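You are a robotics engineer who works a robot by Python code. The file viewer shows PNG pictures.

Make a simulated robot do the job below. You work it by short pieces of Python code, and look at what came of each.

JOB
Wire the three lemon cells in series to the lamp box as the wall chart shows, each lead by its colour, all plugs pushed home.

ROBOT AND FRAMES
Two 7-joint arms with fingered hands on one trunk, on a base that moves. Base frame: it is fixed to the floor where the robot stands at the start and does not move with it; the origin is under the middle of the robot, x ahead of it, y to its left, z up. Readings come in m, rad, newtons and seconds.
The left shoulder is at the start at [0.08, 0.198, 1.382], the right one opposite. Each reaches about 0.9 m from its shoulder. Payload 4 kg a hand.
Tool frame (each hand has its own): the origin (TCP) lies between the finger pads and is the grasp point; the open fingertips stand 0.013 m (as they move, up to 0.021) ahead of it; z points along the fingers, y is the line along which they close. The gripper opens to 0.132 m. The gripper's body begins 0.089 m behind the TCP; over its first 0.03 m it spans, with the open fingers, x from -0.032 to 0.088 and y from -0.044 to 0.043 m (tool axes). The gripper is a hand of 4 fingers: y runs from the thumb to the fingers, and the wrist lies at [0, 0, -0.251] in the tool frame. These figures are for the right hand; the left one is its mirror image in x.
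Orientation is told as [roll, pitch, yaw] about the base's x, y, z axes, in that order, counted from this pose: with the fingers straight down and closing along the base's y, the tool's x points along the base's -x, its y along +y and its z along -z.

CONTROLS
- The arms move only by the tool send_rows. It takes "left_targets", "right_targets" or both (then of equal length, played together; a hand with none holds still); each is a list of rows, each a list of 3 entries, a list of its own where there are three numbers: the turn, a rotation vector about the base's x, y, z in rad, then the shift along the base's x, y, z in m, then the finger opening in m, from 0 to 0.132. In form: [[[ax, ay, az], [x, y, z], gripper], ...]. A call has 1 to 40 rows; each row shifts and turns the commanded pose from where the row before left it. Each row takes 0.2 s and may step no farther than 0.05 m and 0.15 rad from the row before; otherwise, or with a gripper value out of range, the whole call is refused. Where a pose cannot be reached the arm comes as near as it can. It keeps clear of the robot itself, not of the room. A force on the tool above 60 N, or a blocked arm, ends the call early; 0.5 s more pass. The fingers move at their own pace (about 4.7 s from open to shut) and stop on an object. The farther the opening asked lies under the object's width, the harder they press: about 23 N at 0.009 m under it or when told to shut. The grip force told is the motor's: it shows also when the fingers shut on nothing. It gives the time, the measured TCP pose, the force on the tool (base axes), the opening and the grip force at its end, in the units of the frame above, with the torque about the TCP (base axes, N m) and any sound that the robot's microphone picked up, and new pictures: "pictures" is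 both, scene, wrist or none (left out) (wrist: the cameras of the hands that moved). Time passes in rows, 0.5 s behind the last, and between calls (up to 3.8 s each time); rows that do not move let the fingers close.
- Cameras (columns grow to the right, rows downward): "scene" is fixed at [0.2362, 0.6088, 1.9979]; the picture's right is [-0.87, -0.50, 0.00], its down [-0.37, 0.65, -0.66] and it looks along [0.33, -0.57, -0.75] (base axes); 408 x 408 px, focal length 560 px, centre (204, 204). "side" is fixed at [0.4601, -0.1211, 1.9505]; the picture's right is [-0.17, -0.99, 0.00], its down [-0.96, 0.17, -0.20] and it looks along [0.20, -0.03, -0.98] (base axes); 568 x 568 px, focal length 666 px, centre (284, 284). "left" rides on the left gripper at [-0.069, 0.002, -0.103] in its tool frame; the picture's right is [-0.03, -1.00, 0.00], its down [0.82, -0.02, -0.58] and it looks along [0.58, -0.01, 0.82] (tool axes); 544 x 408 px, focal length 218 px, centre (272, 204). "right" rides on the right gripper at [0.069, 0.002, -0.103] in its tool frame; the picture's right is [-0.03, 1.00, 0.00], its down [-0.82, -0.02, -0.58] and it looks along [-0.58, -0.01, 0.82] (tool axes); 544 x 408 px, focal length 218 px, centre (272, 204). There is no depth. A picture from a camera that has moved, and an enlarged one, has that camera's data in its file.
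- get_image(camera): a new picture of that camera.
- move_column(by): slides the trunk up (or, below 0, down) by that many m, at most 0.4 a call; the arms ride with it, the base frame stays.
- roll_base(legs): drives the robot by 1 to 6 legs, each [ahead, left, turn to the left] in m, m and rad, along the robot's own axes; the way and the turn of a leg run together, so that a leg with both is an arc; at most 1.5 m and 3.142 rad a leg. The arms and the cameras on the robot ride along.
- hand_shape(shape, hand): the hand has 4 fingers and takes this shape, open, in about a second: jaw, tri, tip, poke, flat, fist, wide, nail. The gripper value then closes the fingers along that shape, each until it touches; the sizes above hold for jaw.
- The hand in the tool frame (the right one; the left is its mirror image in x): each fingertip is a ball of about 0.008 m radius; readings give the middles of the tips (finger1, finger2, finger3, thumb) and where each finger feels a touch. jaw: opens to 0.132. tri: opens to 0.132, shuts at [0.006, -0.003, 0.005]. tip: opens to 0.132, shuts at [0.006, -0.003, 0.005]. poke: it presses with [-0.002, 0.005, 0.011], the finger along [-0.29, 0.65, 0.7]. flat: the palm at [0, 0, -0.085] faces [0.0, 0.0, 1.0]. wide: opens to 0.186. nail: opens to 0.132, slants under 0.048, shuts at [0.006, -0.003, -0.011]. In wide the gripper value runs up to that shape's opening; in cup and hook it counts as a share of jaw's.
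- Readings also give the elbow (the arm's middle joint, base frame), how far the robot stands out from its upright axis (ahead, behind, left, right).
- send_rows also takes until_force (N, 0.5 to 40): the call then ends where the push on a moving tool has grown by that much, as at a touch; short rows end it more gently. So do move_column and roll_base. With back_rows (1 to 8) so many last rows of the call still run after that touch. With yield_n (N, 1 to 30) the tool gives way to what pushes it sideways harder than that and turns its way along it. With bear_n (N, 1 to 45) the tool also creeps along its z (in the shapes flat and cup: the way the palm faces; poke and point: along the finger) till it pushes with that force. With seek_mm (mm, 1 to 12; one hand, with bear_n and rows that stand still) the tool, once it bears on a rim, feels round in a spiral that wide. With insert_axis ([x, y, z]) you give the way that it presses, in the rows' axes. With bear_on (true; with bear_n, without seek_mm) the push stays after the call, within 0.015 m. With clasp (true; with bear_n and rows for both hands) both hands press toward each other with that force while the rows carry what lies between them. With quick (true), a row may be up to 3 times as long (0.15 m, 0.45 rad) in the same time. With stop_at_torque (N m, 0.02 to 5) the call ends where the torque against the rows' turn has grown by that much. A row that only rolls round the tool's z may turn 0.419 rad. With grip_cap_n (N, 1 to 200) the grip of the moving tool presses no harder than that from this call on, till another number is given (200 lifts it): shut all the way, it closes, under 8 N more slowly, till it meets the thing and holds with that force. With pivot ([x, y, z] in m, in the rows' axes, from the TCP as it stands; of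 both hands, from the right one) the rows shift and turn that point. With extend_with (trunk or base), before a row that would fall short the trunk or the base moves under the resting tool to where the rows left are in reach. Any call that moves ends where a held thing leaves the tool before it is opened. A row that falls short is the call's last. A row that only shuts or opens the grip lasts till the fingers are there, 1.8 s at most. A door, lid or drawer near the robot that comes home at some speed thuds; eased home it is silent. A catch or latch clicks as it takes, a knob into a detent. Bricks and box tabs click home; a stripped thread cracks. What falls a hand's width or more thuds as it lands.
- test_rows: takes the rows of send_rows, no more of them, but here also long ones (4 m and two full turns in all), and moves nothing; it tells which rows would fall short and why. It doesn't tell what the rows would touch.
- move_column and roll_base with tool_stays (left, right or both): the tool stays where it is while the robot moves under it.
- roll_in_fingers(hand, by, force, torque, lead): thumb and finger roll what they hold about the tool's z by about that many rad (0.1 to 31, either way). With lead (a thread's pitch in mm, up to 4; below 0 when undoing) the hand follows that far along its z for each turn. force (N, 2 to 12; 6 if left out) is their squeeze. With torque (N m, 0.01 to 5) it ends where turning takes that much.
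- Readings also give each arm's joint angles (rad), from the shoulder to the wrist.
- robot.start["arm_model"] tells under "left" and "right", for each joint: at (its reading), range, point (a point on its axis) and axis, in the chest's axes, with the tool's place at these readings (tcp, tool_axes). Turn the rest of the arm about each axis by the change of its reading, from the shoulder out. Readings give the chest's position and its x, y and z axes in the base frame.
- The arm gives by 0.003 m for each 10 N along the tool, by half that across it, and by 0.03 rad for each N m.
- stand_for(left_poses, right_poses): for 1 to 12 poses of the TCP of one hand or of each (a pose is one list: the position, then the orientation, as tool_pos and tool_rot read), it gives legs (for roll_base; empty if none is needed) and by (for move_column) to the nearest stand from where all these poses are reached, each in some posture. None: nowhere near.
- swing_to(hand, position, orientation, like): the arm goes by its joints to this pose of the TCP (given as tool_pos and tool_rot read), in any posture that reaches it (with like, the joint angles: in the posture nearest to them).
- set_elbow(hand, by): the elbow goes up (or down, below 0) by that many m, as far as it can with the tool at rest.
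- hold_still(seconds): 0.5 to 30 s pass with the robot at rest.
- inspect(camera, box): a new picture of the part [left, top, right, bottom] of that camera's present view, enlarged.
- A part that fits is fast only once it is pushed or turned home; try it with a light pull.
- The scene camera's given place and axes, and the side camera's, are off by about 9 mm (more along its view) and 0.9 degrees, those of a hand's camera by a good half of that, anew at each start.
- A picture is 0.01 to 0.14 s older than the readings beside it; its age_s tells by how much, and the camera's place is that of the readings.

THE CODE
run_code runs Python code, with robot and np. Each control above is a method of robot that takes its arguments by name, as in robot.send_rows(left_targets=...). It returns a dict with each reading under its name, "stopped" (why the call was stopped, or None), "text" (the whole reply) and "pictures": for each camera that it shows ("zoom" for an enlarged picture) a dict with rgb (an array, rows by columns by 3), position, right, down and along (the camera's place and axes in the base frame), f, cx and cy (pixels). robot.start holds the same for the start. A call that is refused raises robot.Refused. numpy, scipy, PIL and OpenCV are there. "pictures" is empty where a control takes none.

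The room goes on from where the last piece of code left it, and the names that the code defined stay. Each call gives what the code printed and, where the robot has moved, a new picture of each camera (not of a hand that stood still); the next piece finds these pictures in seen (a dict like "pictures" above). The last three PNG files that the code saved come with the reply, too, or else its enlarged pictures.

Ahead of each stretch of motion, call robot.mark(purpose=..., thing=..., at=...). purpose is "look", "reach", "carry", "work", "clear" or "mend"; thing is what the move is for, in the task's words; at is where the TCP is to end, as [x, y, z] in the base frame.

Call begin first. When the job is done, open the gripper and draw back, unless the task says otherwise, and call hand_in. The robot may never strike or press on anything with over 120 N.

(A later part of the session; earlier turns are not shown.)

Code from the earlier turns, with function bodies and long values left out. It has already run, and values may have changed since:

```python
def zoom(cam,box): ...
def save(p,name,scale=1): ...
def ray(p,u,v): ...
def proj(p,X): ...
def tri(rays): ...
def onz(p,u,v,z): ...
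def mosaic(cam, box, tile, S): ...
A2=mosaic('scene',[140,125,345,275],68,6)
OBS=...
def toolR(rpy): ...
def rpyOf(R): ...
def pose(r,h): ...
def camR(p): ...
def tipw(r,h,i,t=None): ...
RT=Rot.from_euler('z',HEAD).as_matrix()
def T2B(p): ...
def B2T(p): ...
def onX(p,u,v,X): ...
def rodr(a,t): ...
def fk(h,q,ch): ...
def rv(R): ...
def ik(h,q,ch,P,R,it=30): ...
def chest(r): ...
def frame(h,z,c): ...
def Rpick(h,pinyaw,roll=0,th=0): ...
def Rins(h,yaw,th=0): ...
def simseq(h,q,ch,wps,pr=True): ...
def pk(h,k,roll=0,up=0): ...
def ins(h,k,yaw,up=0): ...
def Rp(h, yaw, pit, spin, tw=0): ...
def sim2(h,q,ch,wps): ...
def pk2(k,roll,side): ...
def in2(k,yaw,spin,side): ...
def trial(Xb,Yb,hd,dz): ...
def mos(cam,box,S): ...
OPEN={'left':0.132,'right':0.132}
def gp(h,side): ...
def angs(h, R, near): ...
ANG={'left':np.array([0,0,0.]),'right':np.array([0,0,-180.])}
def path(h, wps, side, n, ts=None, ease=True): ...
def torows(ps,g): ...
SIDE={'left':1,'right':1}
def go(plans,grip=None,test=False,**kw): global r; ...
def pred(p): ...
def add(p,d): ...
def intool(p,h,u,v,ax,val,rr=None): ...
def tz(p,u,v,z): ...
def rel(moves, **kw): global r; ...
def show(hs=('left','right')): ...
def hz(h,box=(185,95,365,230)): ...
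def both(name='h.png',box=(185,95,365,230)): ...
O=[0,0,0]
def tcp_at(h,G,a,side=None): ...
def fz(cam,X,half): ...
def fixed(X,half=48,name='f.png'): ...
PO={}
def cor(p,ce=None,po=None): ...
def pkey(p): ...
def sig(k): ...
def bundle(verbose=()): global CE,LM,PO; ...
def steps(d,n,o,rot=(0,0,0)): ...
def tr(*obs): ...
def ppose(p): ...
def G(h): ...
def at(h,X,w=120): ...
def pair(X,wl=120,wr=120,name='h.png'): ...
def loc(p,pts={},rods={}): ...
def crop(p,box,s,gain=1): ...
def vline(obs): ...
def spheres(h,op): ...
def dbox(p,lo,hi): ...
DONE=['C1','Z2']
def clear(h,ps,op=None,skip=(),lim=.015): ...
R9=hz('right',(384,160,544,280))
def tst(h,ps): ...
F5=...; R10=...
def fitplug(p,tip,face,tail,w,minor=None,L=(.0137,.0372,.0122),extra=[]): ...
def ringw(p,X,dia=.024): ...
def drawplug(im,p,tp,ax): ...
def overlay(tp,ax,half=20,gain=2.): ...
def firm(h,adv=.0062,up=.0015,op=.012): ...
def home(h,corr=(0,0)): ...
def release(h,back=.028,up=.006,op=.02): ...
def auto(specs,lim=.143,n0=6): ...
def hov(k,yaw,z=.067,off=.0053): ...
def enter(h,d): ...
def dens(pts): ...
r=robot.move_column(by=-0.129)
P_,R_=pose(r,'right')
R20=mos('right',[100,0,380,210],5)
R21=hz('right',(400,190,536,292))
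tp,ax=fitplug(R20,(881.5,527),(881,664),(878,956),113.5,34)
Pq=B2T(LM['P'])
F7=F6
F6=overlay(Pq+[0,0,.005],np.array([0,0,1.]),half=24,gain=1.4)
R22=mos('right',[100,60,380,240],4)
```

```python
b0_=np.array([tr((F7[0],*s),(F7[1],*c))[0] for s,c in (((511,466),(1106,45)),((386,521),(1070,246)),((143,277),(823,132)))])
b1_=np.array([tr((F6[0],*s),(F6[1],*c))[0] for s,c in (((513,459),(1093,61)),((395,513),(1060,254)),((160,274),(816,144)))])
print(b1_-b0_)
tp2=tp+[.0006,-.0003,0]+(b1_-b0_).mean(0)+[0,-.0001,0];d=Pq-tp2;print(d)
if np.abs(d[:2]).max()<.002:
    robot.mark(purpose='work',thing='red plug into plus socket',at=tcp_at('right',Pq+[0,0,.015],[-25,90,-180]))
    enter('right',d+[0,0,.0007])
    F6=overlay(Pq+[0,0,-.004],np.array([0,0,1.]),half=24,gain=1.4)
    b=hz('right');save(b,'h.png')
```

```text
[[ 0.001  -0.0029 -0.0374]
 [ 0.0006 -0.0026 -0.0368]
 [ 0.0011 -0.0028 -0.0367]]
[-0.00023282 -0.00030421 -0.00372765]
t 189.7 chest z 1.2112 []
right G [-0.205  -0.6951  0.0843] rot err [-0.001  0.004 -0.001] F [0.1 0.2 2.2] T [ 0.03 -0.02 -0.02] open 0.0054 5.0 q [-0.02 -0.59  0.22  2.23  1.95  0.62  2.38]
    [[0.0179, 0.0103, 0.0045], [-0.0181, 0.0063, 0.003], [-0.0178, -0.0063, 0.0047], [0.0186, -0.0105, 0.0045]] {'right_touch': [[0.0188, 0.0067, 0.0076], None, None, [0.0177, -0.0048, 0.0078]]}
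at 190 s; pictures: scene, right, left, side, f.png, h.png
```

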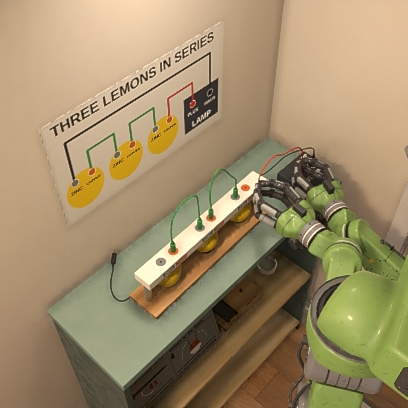

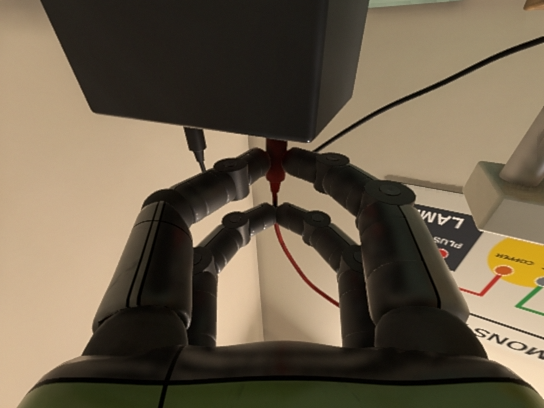

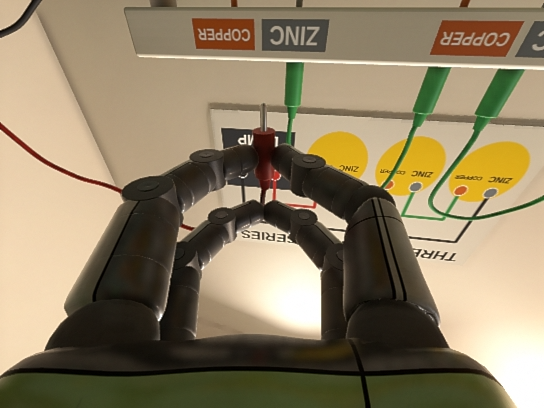

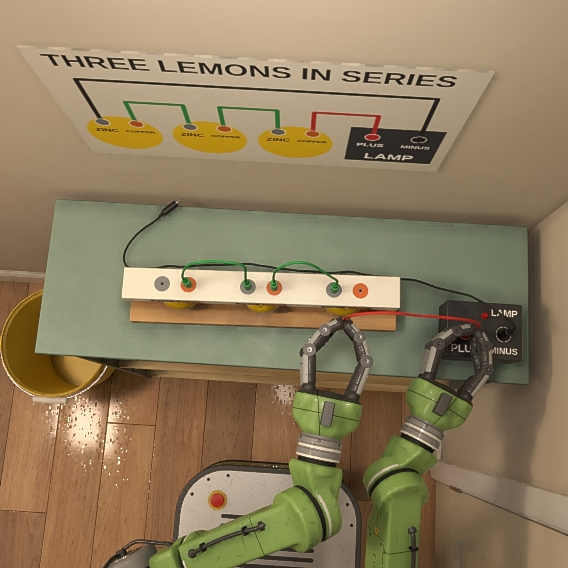

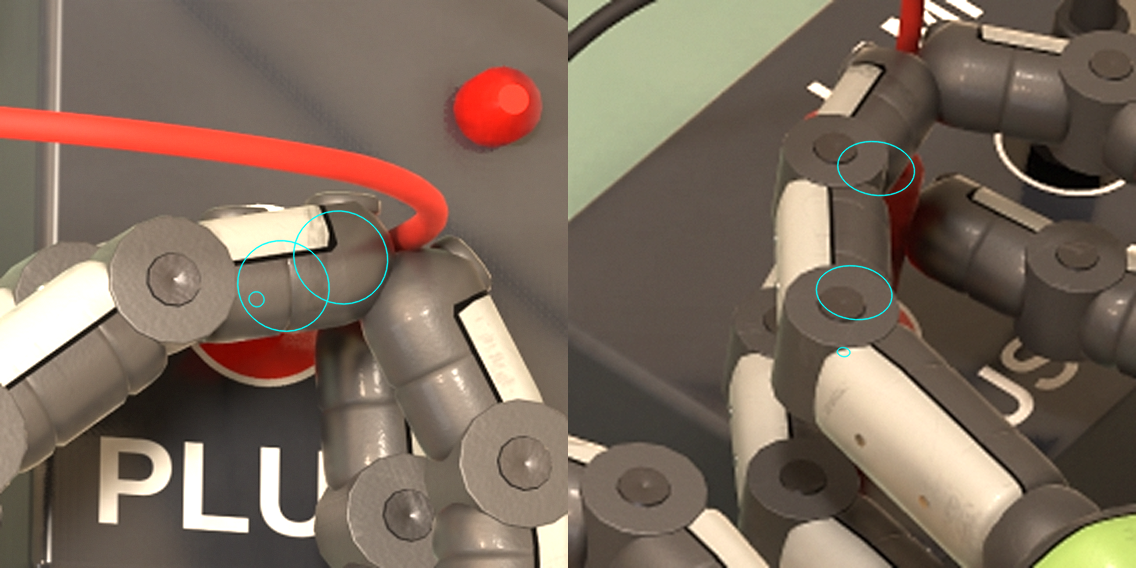

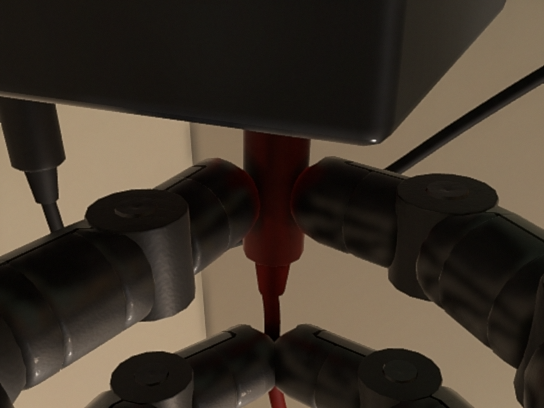

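```python
b2_=np.array([tr((F6[0],*s),(F6[1],*c))[0] for s,c in (((524,462),(1110,64)),((407,514),(1077,254)),((174,278),(834,149)))])
print(b2_-b1_,tp2+(b2_-b1_).mean(0)-Pq)
```

```text
[[-0.001  -0.0006 -0.0077]
 [-0.0009 -0.0006 -0.0072]
 [-0.0008 -0.0009 -0.0083]] [-0.00066718 -0.00039579 -0.00400568]
at 190 s; pictures: none, as the robot has not moved
```

```python
def firm(h,adv=.0062,up=.0015,op=.012,lat=(0,0)):
    z=RT.T@pose(r,h)[1][:,2];z[2]=0
    rel({h:[(z*adv*w+np.array([*lat,up])*w,op) for w in (.15,.45,.4)]+[(O,0)]*3})
firm('right',adv=.006,up=.002,lat=(.0003,.0006))
a=hz('right')
F6=overlay(Pq+[0,0,-.004],np.array([0,0,1.]),half=24,gain=1.4);save(a,'h.png')
```

```text
t 193.5 chest z 1.2112 []
right G [-0.1988 -0.6959  0.085 ] rot err [-0.001  0.008 -0.004] F [-1.2 -0.8  0.3] T [-0.04  0.07  0.01] open 0.0023 22.7 q [-0.01 -0.57  0.23  2.22  1.98  0.62  2.35]
    [[0.0176, 0.0113, 0.0045], [-0.0178, 0.0045, 0.0069], [-0.0183, -0.0043, 0.0062], [0.0181, -0.0094, 0.0045]] {'right_mean force': [-0.52, 0.02, 0.4], 'right_touch': [[0.0189, 0.0079, 0.0053], None, None, [0.0182, -0.0044, 0.0059]]}
at 194 s; pictures: scene, right, side, f.png, h.png
```

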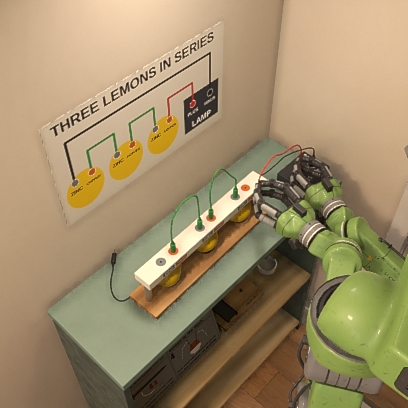

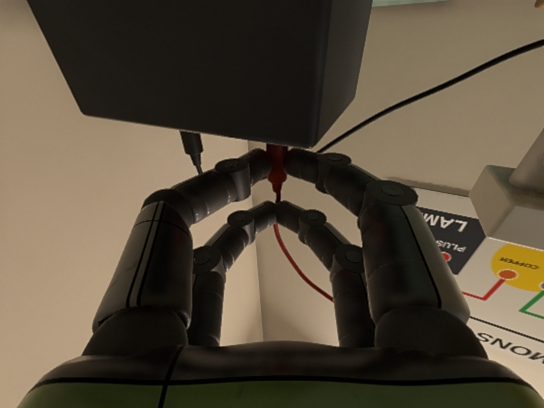

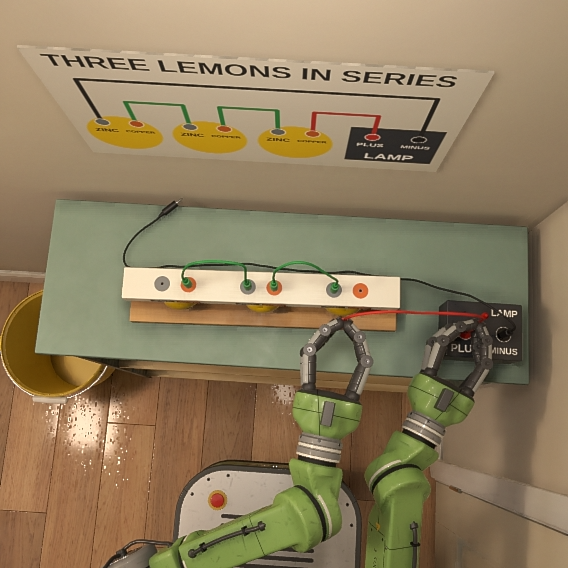

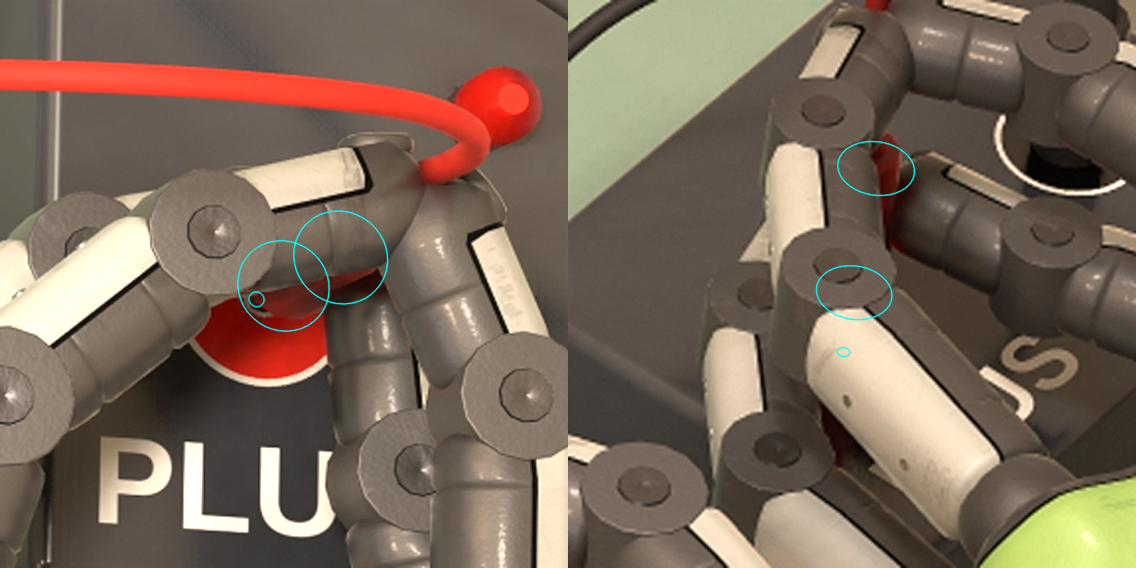

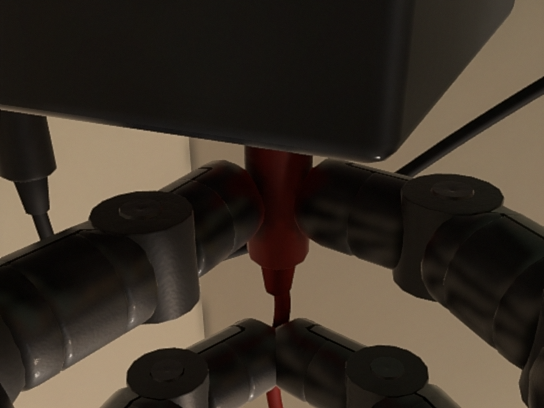

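```python
home('right',(-.0013,-.0003))
F6=overlay(Pq+[0,0,-.0137],np.array([0,0,1.]),half=24,gain=1.4)
save(hz('right'),'h.png')
```

```text
t 196.6 chest z 1.2103 ['heard: snap', "stopped in row 13 (right hand): the force on the tool changed by as much as was asked; the commanded pose now lies on the row's line, as far along as the tool got"]
right G [-0.2016 -0.6966  0.0741] rot err [0.001 0.004 0.001] F [-2.8  1.3  3.8] T [-0.01  0.03 -0.04] open 0.0023 22.7 q [-0.01 -0.57  0.2   2.2   1.93  0.59  2.42]
    [[0.0176, 0.0113, 0.0045], [-0.0178, 0.0045, 0.0069], [-0.0181, -0.0034, 0.0057], [0.0181, -0.0094, 0.0045]] {'right_touch': [[0.0181, 0.0072, 0.0055], None, None, [0.0179, -0.0053, 0.0067]]}
at 197 s; pictures: scene, right, left, side, f.png, h.png
```

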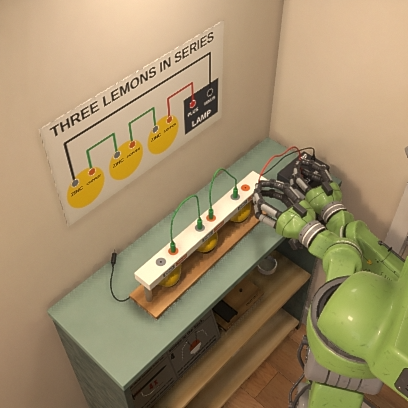

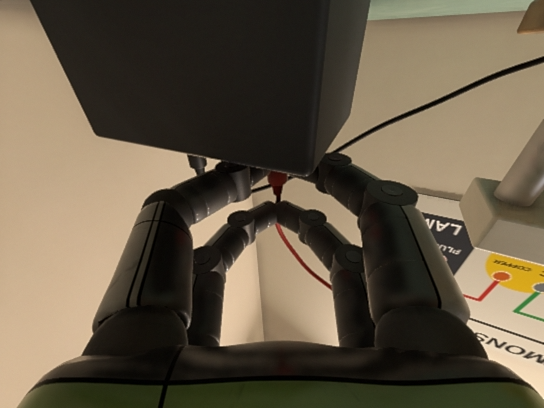

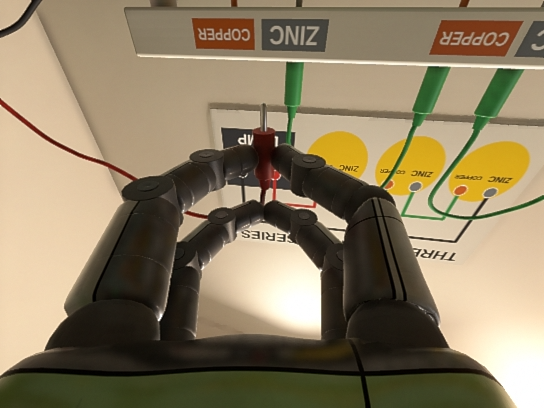

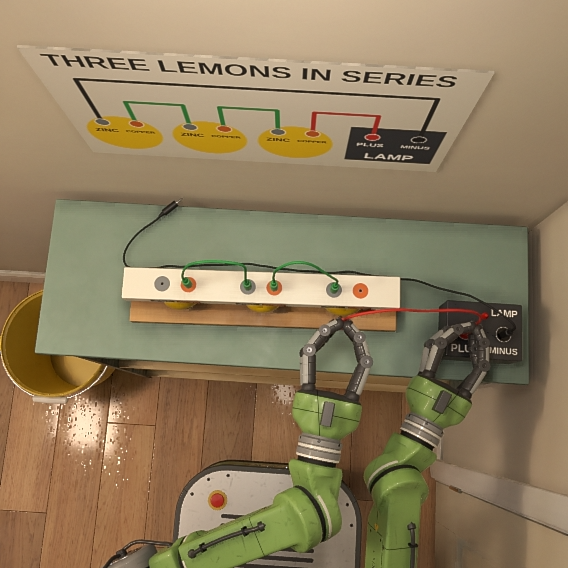

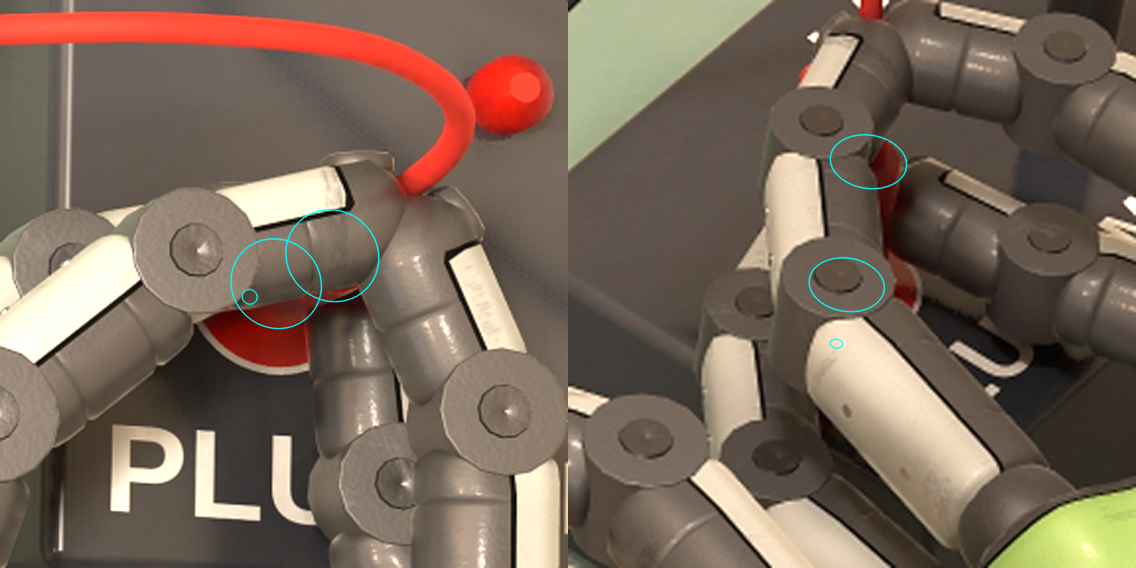

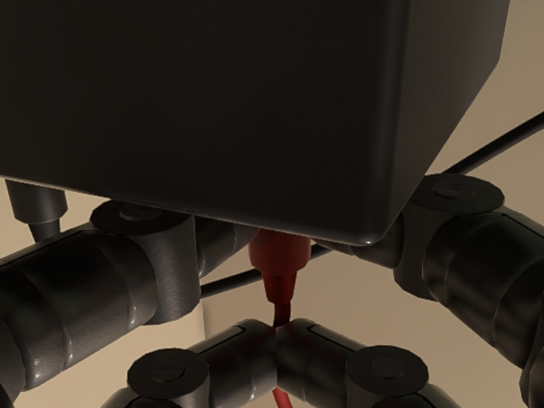

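```python
DONE.append('P')
g=G('right');z=RT.T@pose(r,'right')[1][:,2]
pl=auto({'right':([(g-z*.028+[0,0,.006],[-25,90,-180]),([-.27,-.69,.11],[-14,58,-140]),([-.285,-.715,.11],[0,25,-100])],[.14,.57,1])})
ps,an=pl['right'];t=tst('right',ps);print(t)
if clear('right',ps[3:],op=.02)>.003 and 'every' in t:
    robot.mark(purpose='clear',thing='red plug in plus socket',at=ps[-1][0].round(4).tolist())
    go({'right':([ps[0]]+ps,an)},{'right':.02})
C3q=B2T(LM['C3'])
e=hov('C3',8,.036,.0055)
pl=auto({'left':([([-.182,-.523,.162],[5,90,180]),(e,[8,90,180])],[.6,1])},n0=10)
clear('left',pl['left'][0]);print(tst('left',pl['left'][0]+[(pl['left'][0][-1][0]+[.005,0,-.035],pl['left'][0][-1][1])]))
```

```text
rows 23
right hand would fall short: row 10, 11, 12, 13, 14, 15, 16, 17, 18, 19, 20, 21, 22 (row 10: the arm would meet the robot's body; short by 0.005 m and 0.14 rad; another posture of the arm reaches the last pose; with extend_with the robot looks for a place from which the rows are in reach)
clear right {'box': (0.0079, 'fing', 0), 'P': (0.0149, 'fing', 0)}
rows 10
clear left {'Z3': (0.0121, 'fing', 10), 'C2Z3': (0.0146, 'fing', 10)}
left hand would fall short: row 6, 7, 8, 9, 11 (row 6: the arm would meet the other arm; short by 0.006 m and 0.017 rad; the last pose is in reach with the trunk moved by -0.05 m; with extend_with the robot looks for a place from which the rows are in reach)
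at 197 s; pictures: scene, side
```

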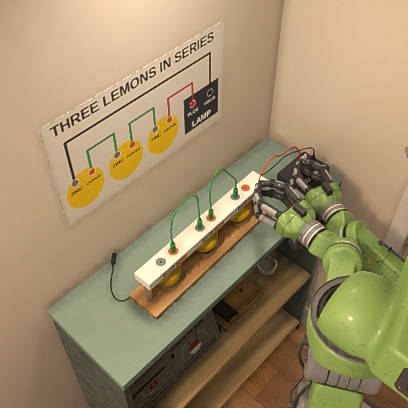

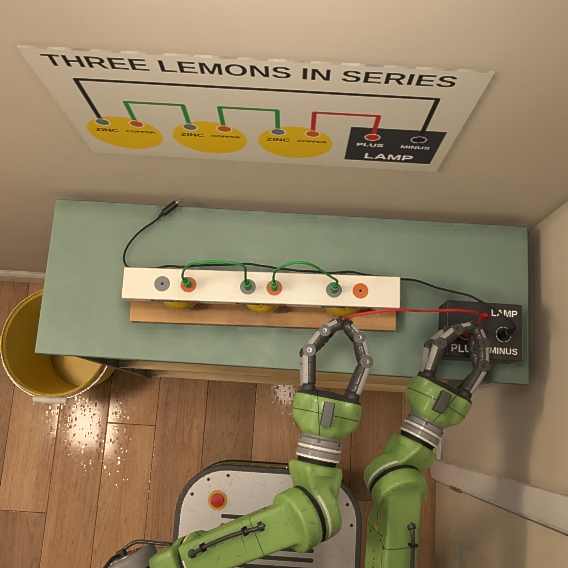

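```python
w0=(g-z*.028+[0,0,.006],[-25,90,-180])
cands={
'A':([w0,([-.255,-.69,.10],[-24,55,-128]),([-.275,-.715,.10],[-5,18,-95])],[.14,.55,1]),
'B':([w0,([-.252,-.69,.10],[-26,60,-140]),([-.268,-.72,.10],[-8,20,-110])],[.14,.5,1]),
'C':([w0,([-.245,-.69,.105],[-26,65,-160]),([-.26,-.735,.115],[-15,25,-140])],[.16,.5,1]),
'D':([w0,([-.235,-.74,.15],[-36,80,-170]),([-.15,-.76,.22],[-20,60,-150])],[.16,.55,1]),
}
PLS={}
for k,c in cands.items():
    PLS[k]=auto({'right':c});ps=PLS[k]['right'][0];print(k,tst('right',ps)[:170]);clear('right',ps[3:],op=.02)
```

```text
rows 27
A every row is in reach
clear right {'box': (0.0073, 'fing', 0), 'P': (0.0128, 'fing', 0)}
rows 25
B every row is in reach
clear right {'box': (0.0076, 'fing', 0), 'P': (0.014, 'fing', 0)}
rows 17
C every row is in reach
clear right {'box': (0.0094, 'fing', 0), 'M': (0.0138, 'fing', 14)}
rows 13
D every row is in reach
clear right {'box': (0.0125, 'fing', 0), 'P': (0.0101, 'fing', 2)}
at 197 s; pictures: scene, side
```

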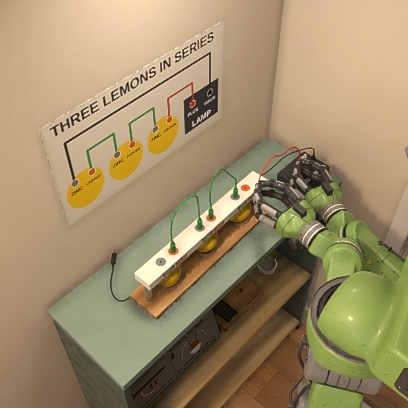

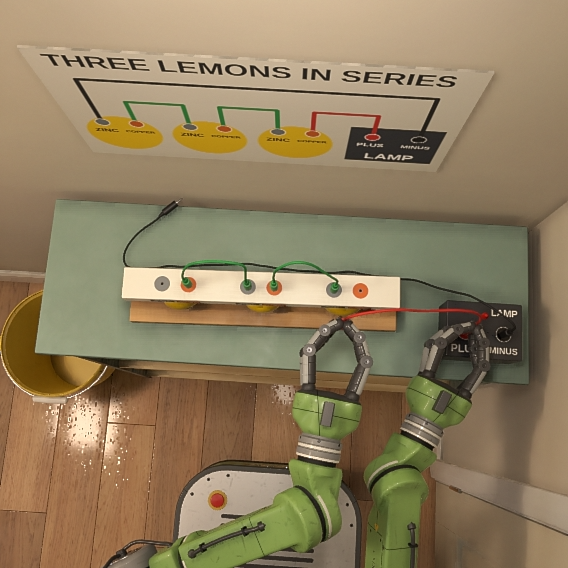

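```python
p2=auto({'right':([w0,([-.25,-.69,.105],[-27,63,-158]),([-.275,-.735,.115],[-15,22,-140])],[.17,.52,1])})
ps,an=(p2 if 'every' in tst('right',p2['right'][0]) else PLS['C'])['right']
robot.mark(purpose='clear',thing='red plug in plus socket',at=ps[-1][0].round(4).tolist())
go({'right':([ps[0]]+ps,an)},{'right':.02})
pl=auto({'left':([([-.182,-.523,.162],[5,90,180]),(e,[8,90,180])],[.6,1])},n0=10)
t=tst('left',pl['left'][0]+[(pl['left'][0][-1][0]+[.005,0,-.035],pl['left'][0][-1][1])]);print(t)
if 'every' in t:
    robot.mark(purpose='carry',thing='red plug to copper socket of lemon 3',at=tcp_at('left',e,[8,90,180]))
    go(pl)
    L23=mos('left',[200,0,544,210],4);save(L23,'l.png')
    F6=overlay(C3q+[0,0,.006],np.array([0,0,1.]),gain=1.2)
```

```text
rows 18
t 203.6 chest z 1.2145 []
right G [-0.2748 -0.7355  0.1119] rot err [-0.009  0.008  0.   ] F [-0.3  0.7 -0.6] T [-0.01  0.02  0.03] open 0.0198 0.0 q [ 0.39 -0.65  1.58  1.45  2.05  2.69 -0.38]
    [[0.0184, 0.0181, 0.0044], [-0.0185, 0.0182, 0.0055], [-0.0184, -0.0184, 0.0047], [0.0178, -0.0174, 0.0052]] {}
rows 10
every row is in reach
t 205.8 chest z 1.2136 []
left G [-0.159  -0.5243  0.1533] rot err [0.001 0.001 0.   ] F [-1.   0.3  0.1] T [-0.01  0.03  0.  ] open 0.0046 4.6 q [-1.06  0.07  0.46  1.49  1.31  1.47  2.23]
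    [[-0.0182, 0.0111, 0.0054], [0.0182, 0.007, 0.0032], [0.0183, -0.006, 0.004], [-0.0189, -0.0112, 0.0057]] {'left_touch': [[-0.0188, 0.0059, 0.0084], None, None, [-0.0189, -0.0063, 0.008]]}
at 206 s; pictures: scene, right, left, side, l.png, f.png
```

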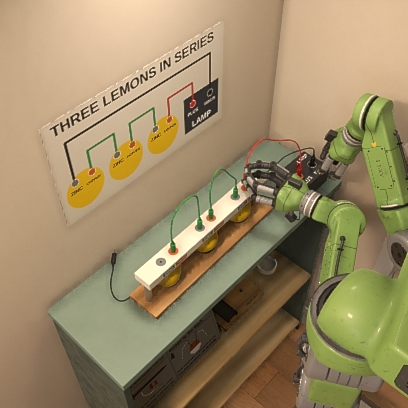

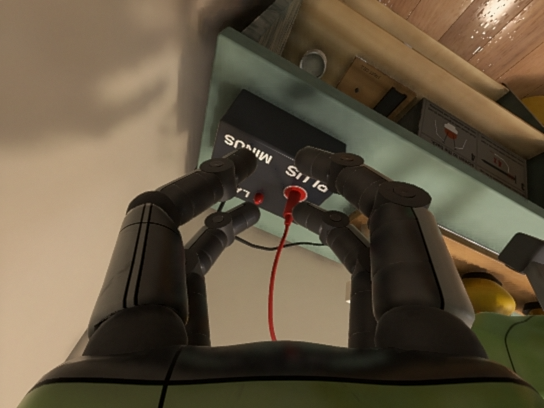

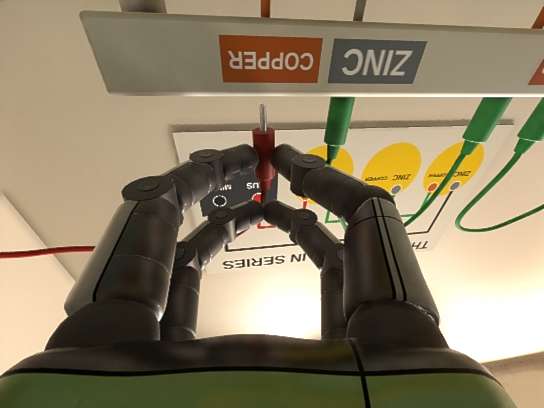

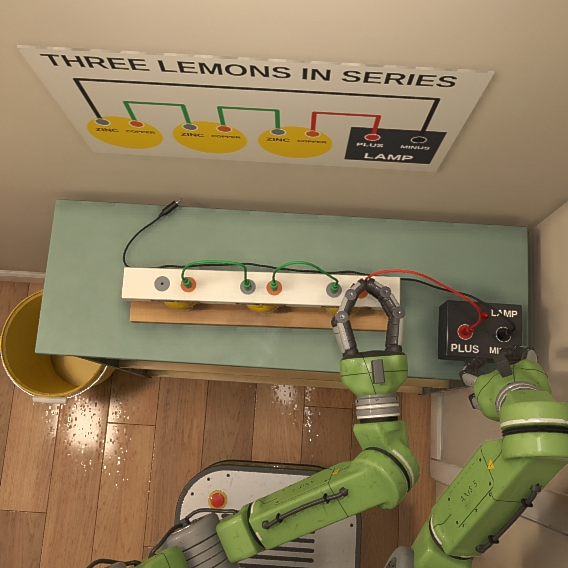

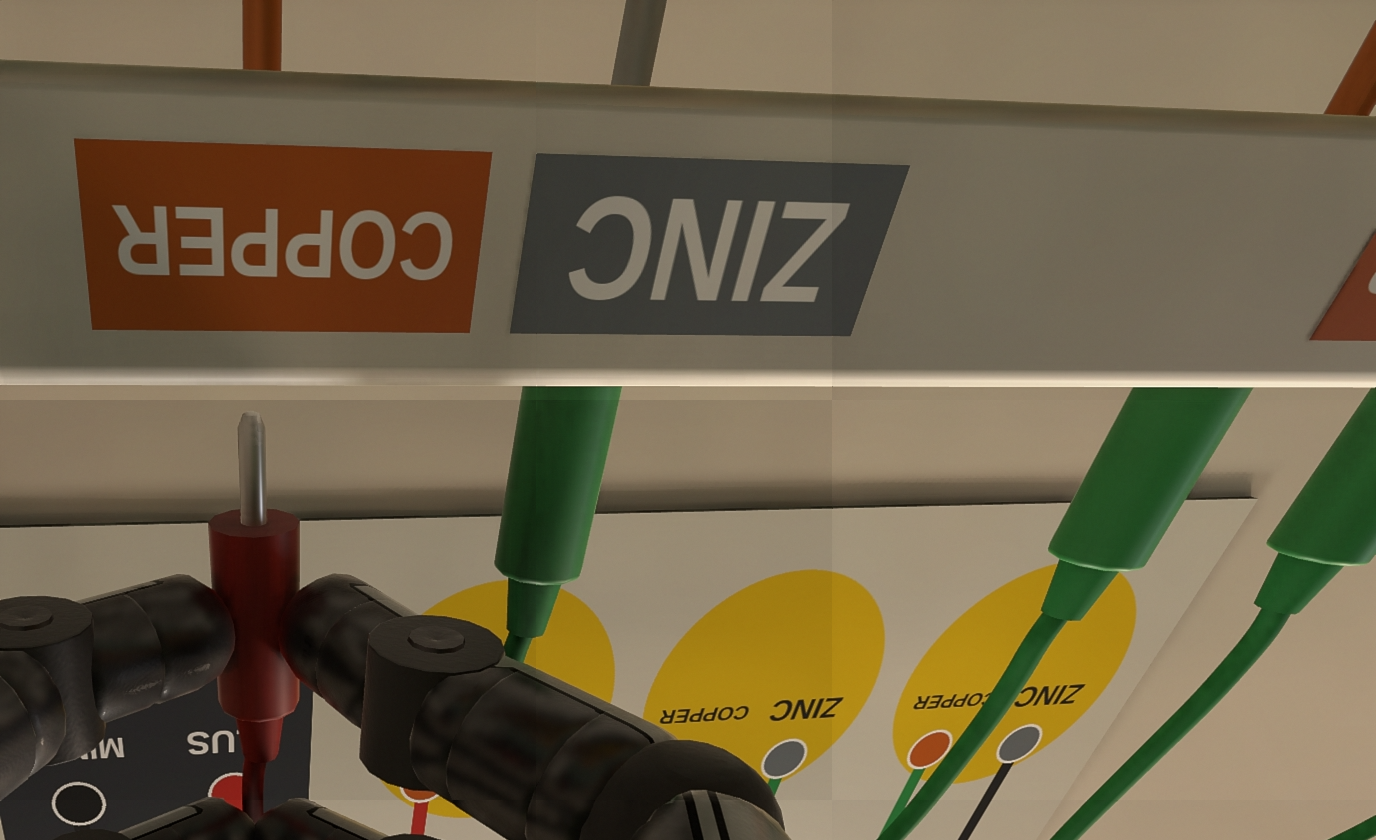

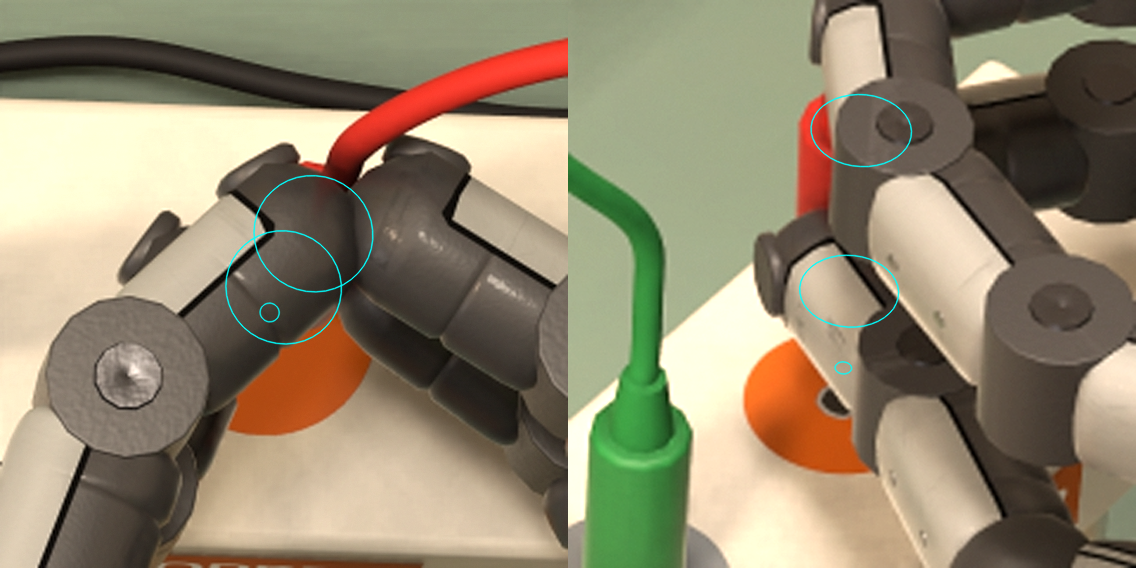

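```python
loc(L23,{'chM':(79,803.5),'chZ1':(1019.5,744)},rods={'C3':(262.3,35),'Z3':(638,43),'C2':(1351,105)})
tp0,ax=fitplug(L23,(251,413),(254,523),(258,756),91,27)
tp,ax=fitplug(L23,(251,413),(254,523),(258,756),91,27,extra=[(F6[0],.028,314,220),(F6[1],.028,849,124)])
print(C3q.round(4),(C3q-tp0).round(4),(C3q-tp).round(4))
```

```text
loc left [-0.0005  0.0004 -0.0002  0.0013  0.0006 -0.0001] [-0.2 -0.3 -0.1  0.   0.2 -0.3 -0.2]
tip [-0.1531 -0.5239  0.125 ] face [-0.1531 -0.5237  0.1387] axis [0.    0.019 1.   ] res [ 0.3 -0.  -0.3 -0.4  0.1  0.5 -0.7  0.7]
tip [-0.153 -0.524  0.125] face [-0.153  -0.5236  0.1387] axis [0.002 0.024 1.   ] res [ 0.2 -0.1 -0.  -0.5  0.9  0.2 -0.8  0.9  0.3  0.1  0.   1.6 -0.3  0.9]
[-0.1542 -0.5229  0.1181] [-0.0012  0.001  -0.0069] [-0.0012  0.001  -0.0069]
at 206 s; pictures: none, as the robot has not moved
```

```python
robot.mark(purpose='work',thing='red plug into copper socket of lemon 3',at=tcp_at('left',C3q+[0,0,.016],[8,90,180]))
rel({'left':steps([-.0012,.0009,-.0048],3,.003)})
L24=mos('left',[200,0,544,210],4);save(L24,'l.png')
F6=overlay(C3q+[0,0,.002],np.array([0,0.02,1.]),gain=1.2)
```

```text
t 206.6 chest z 1.2136 []
left G [-0.1593 -0.5226  0.1487] rot err [ 0.001  0.002 -0.002] F [ 0.2 -1.4 -0.5] T [-0.02  0.01 -0.01] open 0.0046 4.5 q [-1.06  0.06  0.46  1.49  1.31  1.47  2.24]
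    [[-0.0182, 0.0111, 0.0054], [0.0182, 0.007, 0.0032], [0.0183, -0.006, 0.004], [-0.0189, -0.0112, 0.0057]] {'left_touch': [[-0.0187, 0.0053, 0.0079], None, None, [-0.0196, -0.0061, 0.0079]]}
at 207 s; pictures: scene, left, side, l.png, f.png
```

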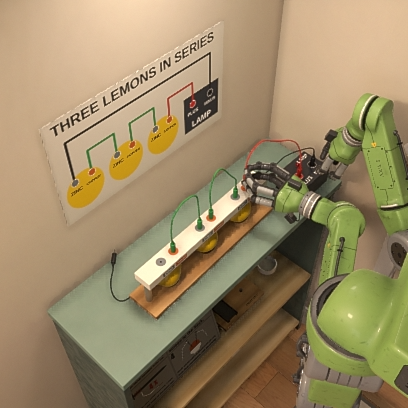

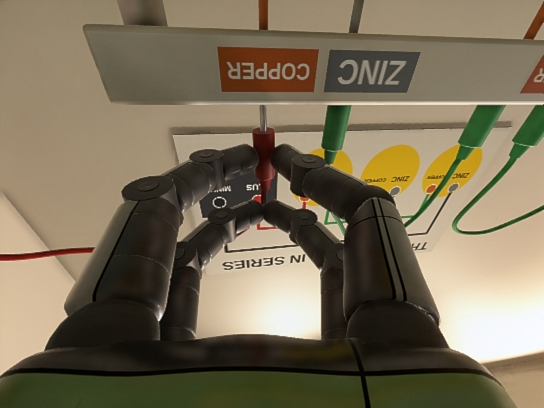

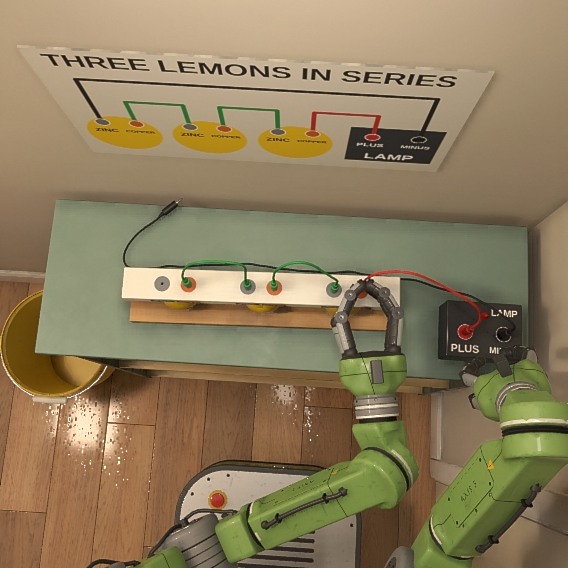

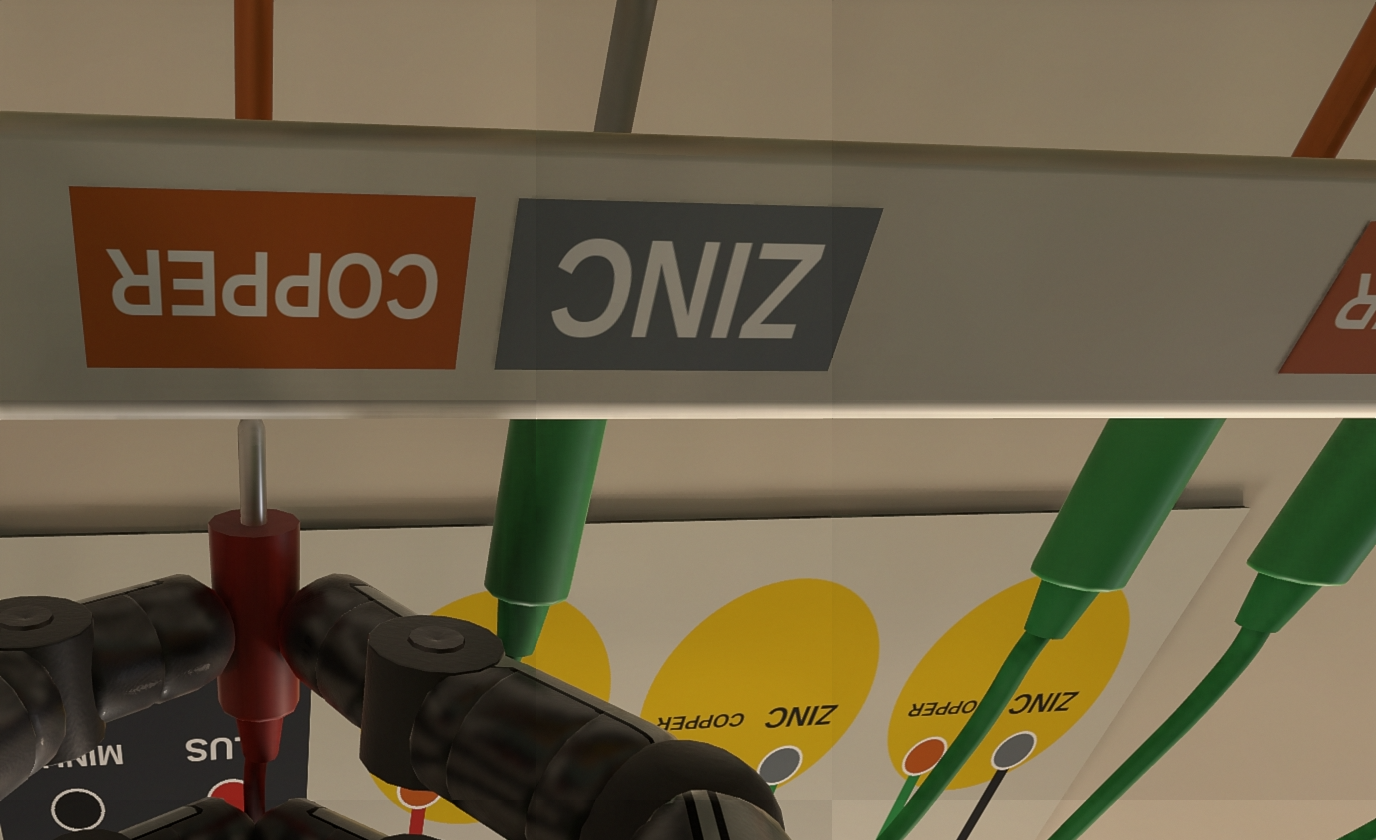

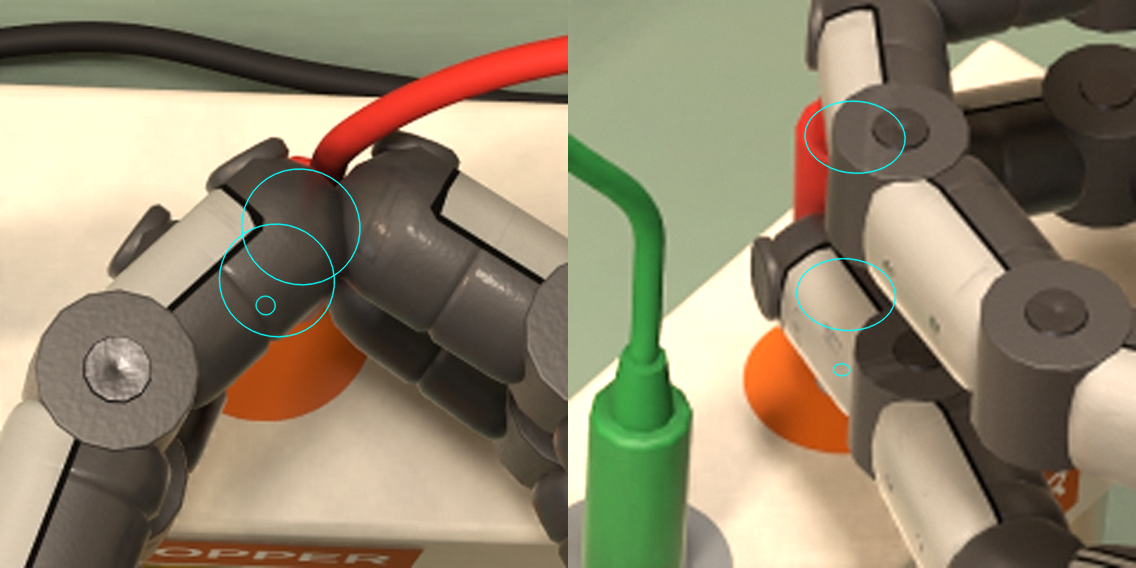

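```python
import inspect as _ins
print(G('left'),ANG,OPEN,SIDE,DONE)
```

```text
[-0.15933913 -0.52257672  0.14869308] {'left': array([  8.,  90., 180.]), 'right': array([ -15.,   22., -140.])} {'left': 0.003, 'right': 0.02} {'left': 1, 'right': 1} ['C1', 'Z2', 'M', 'C2', 'Z3', 'P']
at 207 s; pictures: none, as the robot has not moved
```

```python
enter('left',np.array([-.0012,0,-.002]))
F=fixed(T2B(C3q+[0,0,.02]),36)
p=hz('left')
save(p['rgb'],'h.png')
```

```text
t 208.5 chest z 1.2124 []
left G [-0.1623 -0.5239  0.141 ] rot err [ 0.    -0.004 -0.002] F [-0.3 -0.1  3.3] T [ 0.02  0.01 -0.04] open 0.0047 3.8 q [-1.06  0.06  0.45  1.48  1.3   1.47  2.27]
    [[-0.0182, 0.0111, 0.0054], [0.0182, 0.007, 0.0032], [0.0183, -0.006, 0.004], [-0.0187, -0.01, 0.0055]] {'left_touch': [[-0.0176, 0.0055, 0.0079], None, None, [-0.0185, -0.0048, 0.0081]]}
at 209 s; pictures: scene, left, side, f.png, h.png
```

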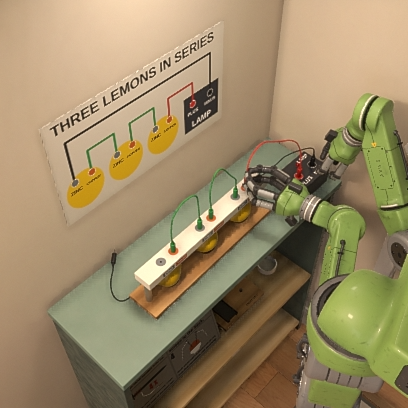

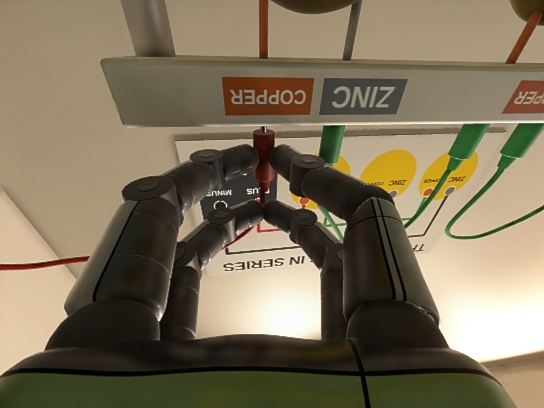

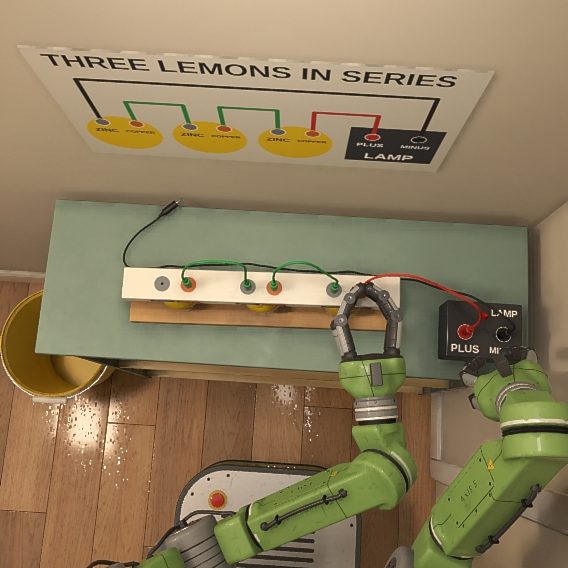

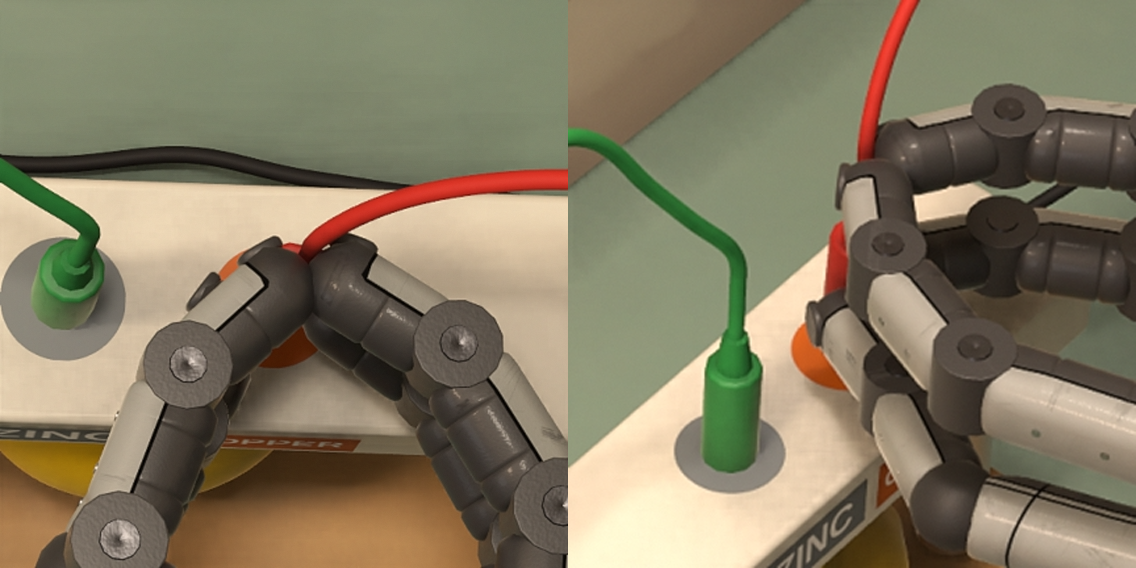

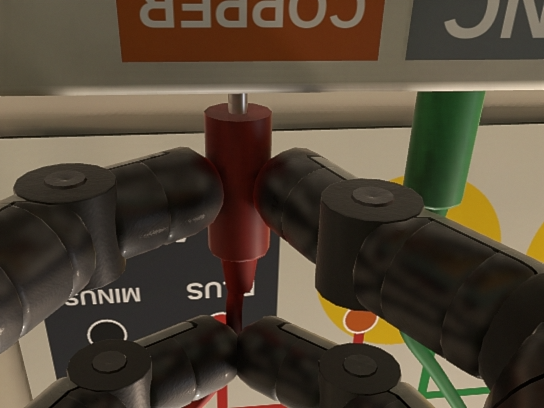

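```python
pc=cor(p)
for z in (0.1181+.0137,0.1181+.0095,0.1181+.008):
    print(z,[proj(pc,T2B([C3q[0]+dx,C3q[1],z+dz])).round(0) for dx in (0,-.002) for dz in (0,.028)])
F=overlay(C3q+[0,0,-.004],np.array([0,0,-1.]))
```

```text
0.1318 [array([236., 131.]), array([236., 264.]), array([237., 135.]), array([237., 269.])]
0.1276 [array([236., 108.]), array([236., 247.]), array([237., 112.]), array([237., 251.])]
0.1261 [array([236., 100.]), array([236., 240.]), array([237., 103.]), array([237., 245.])]
at 209 s; pictures: f.png
```

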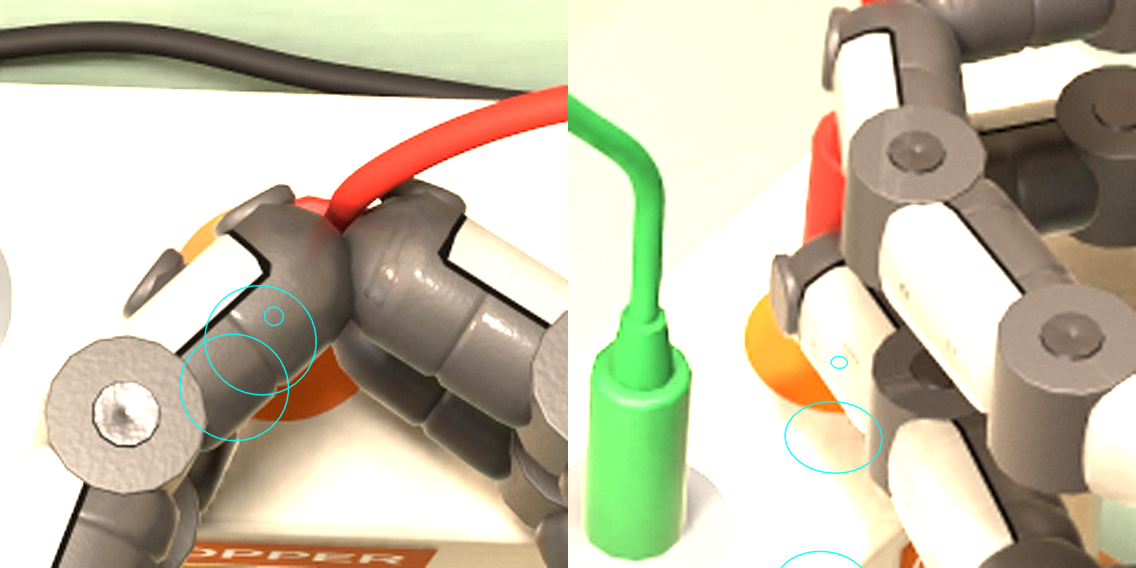

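```python
F=overlay(C3q+[0,0,-.004],np.array([0,0,1.]),gain=1.3)
```

```text
at 209 s; pictures: f.png
```

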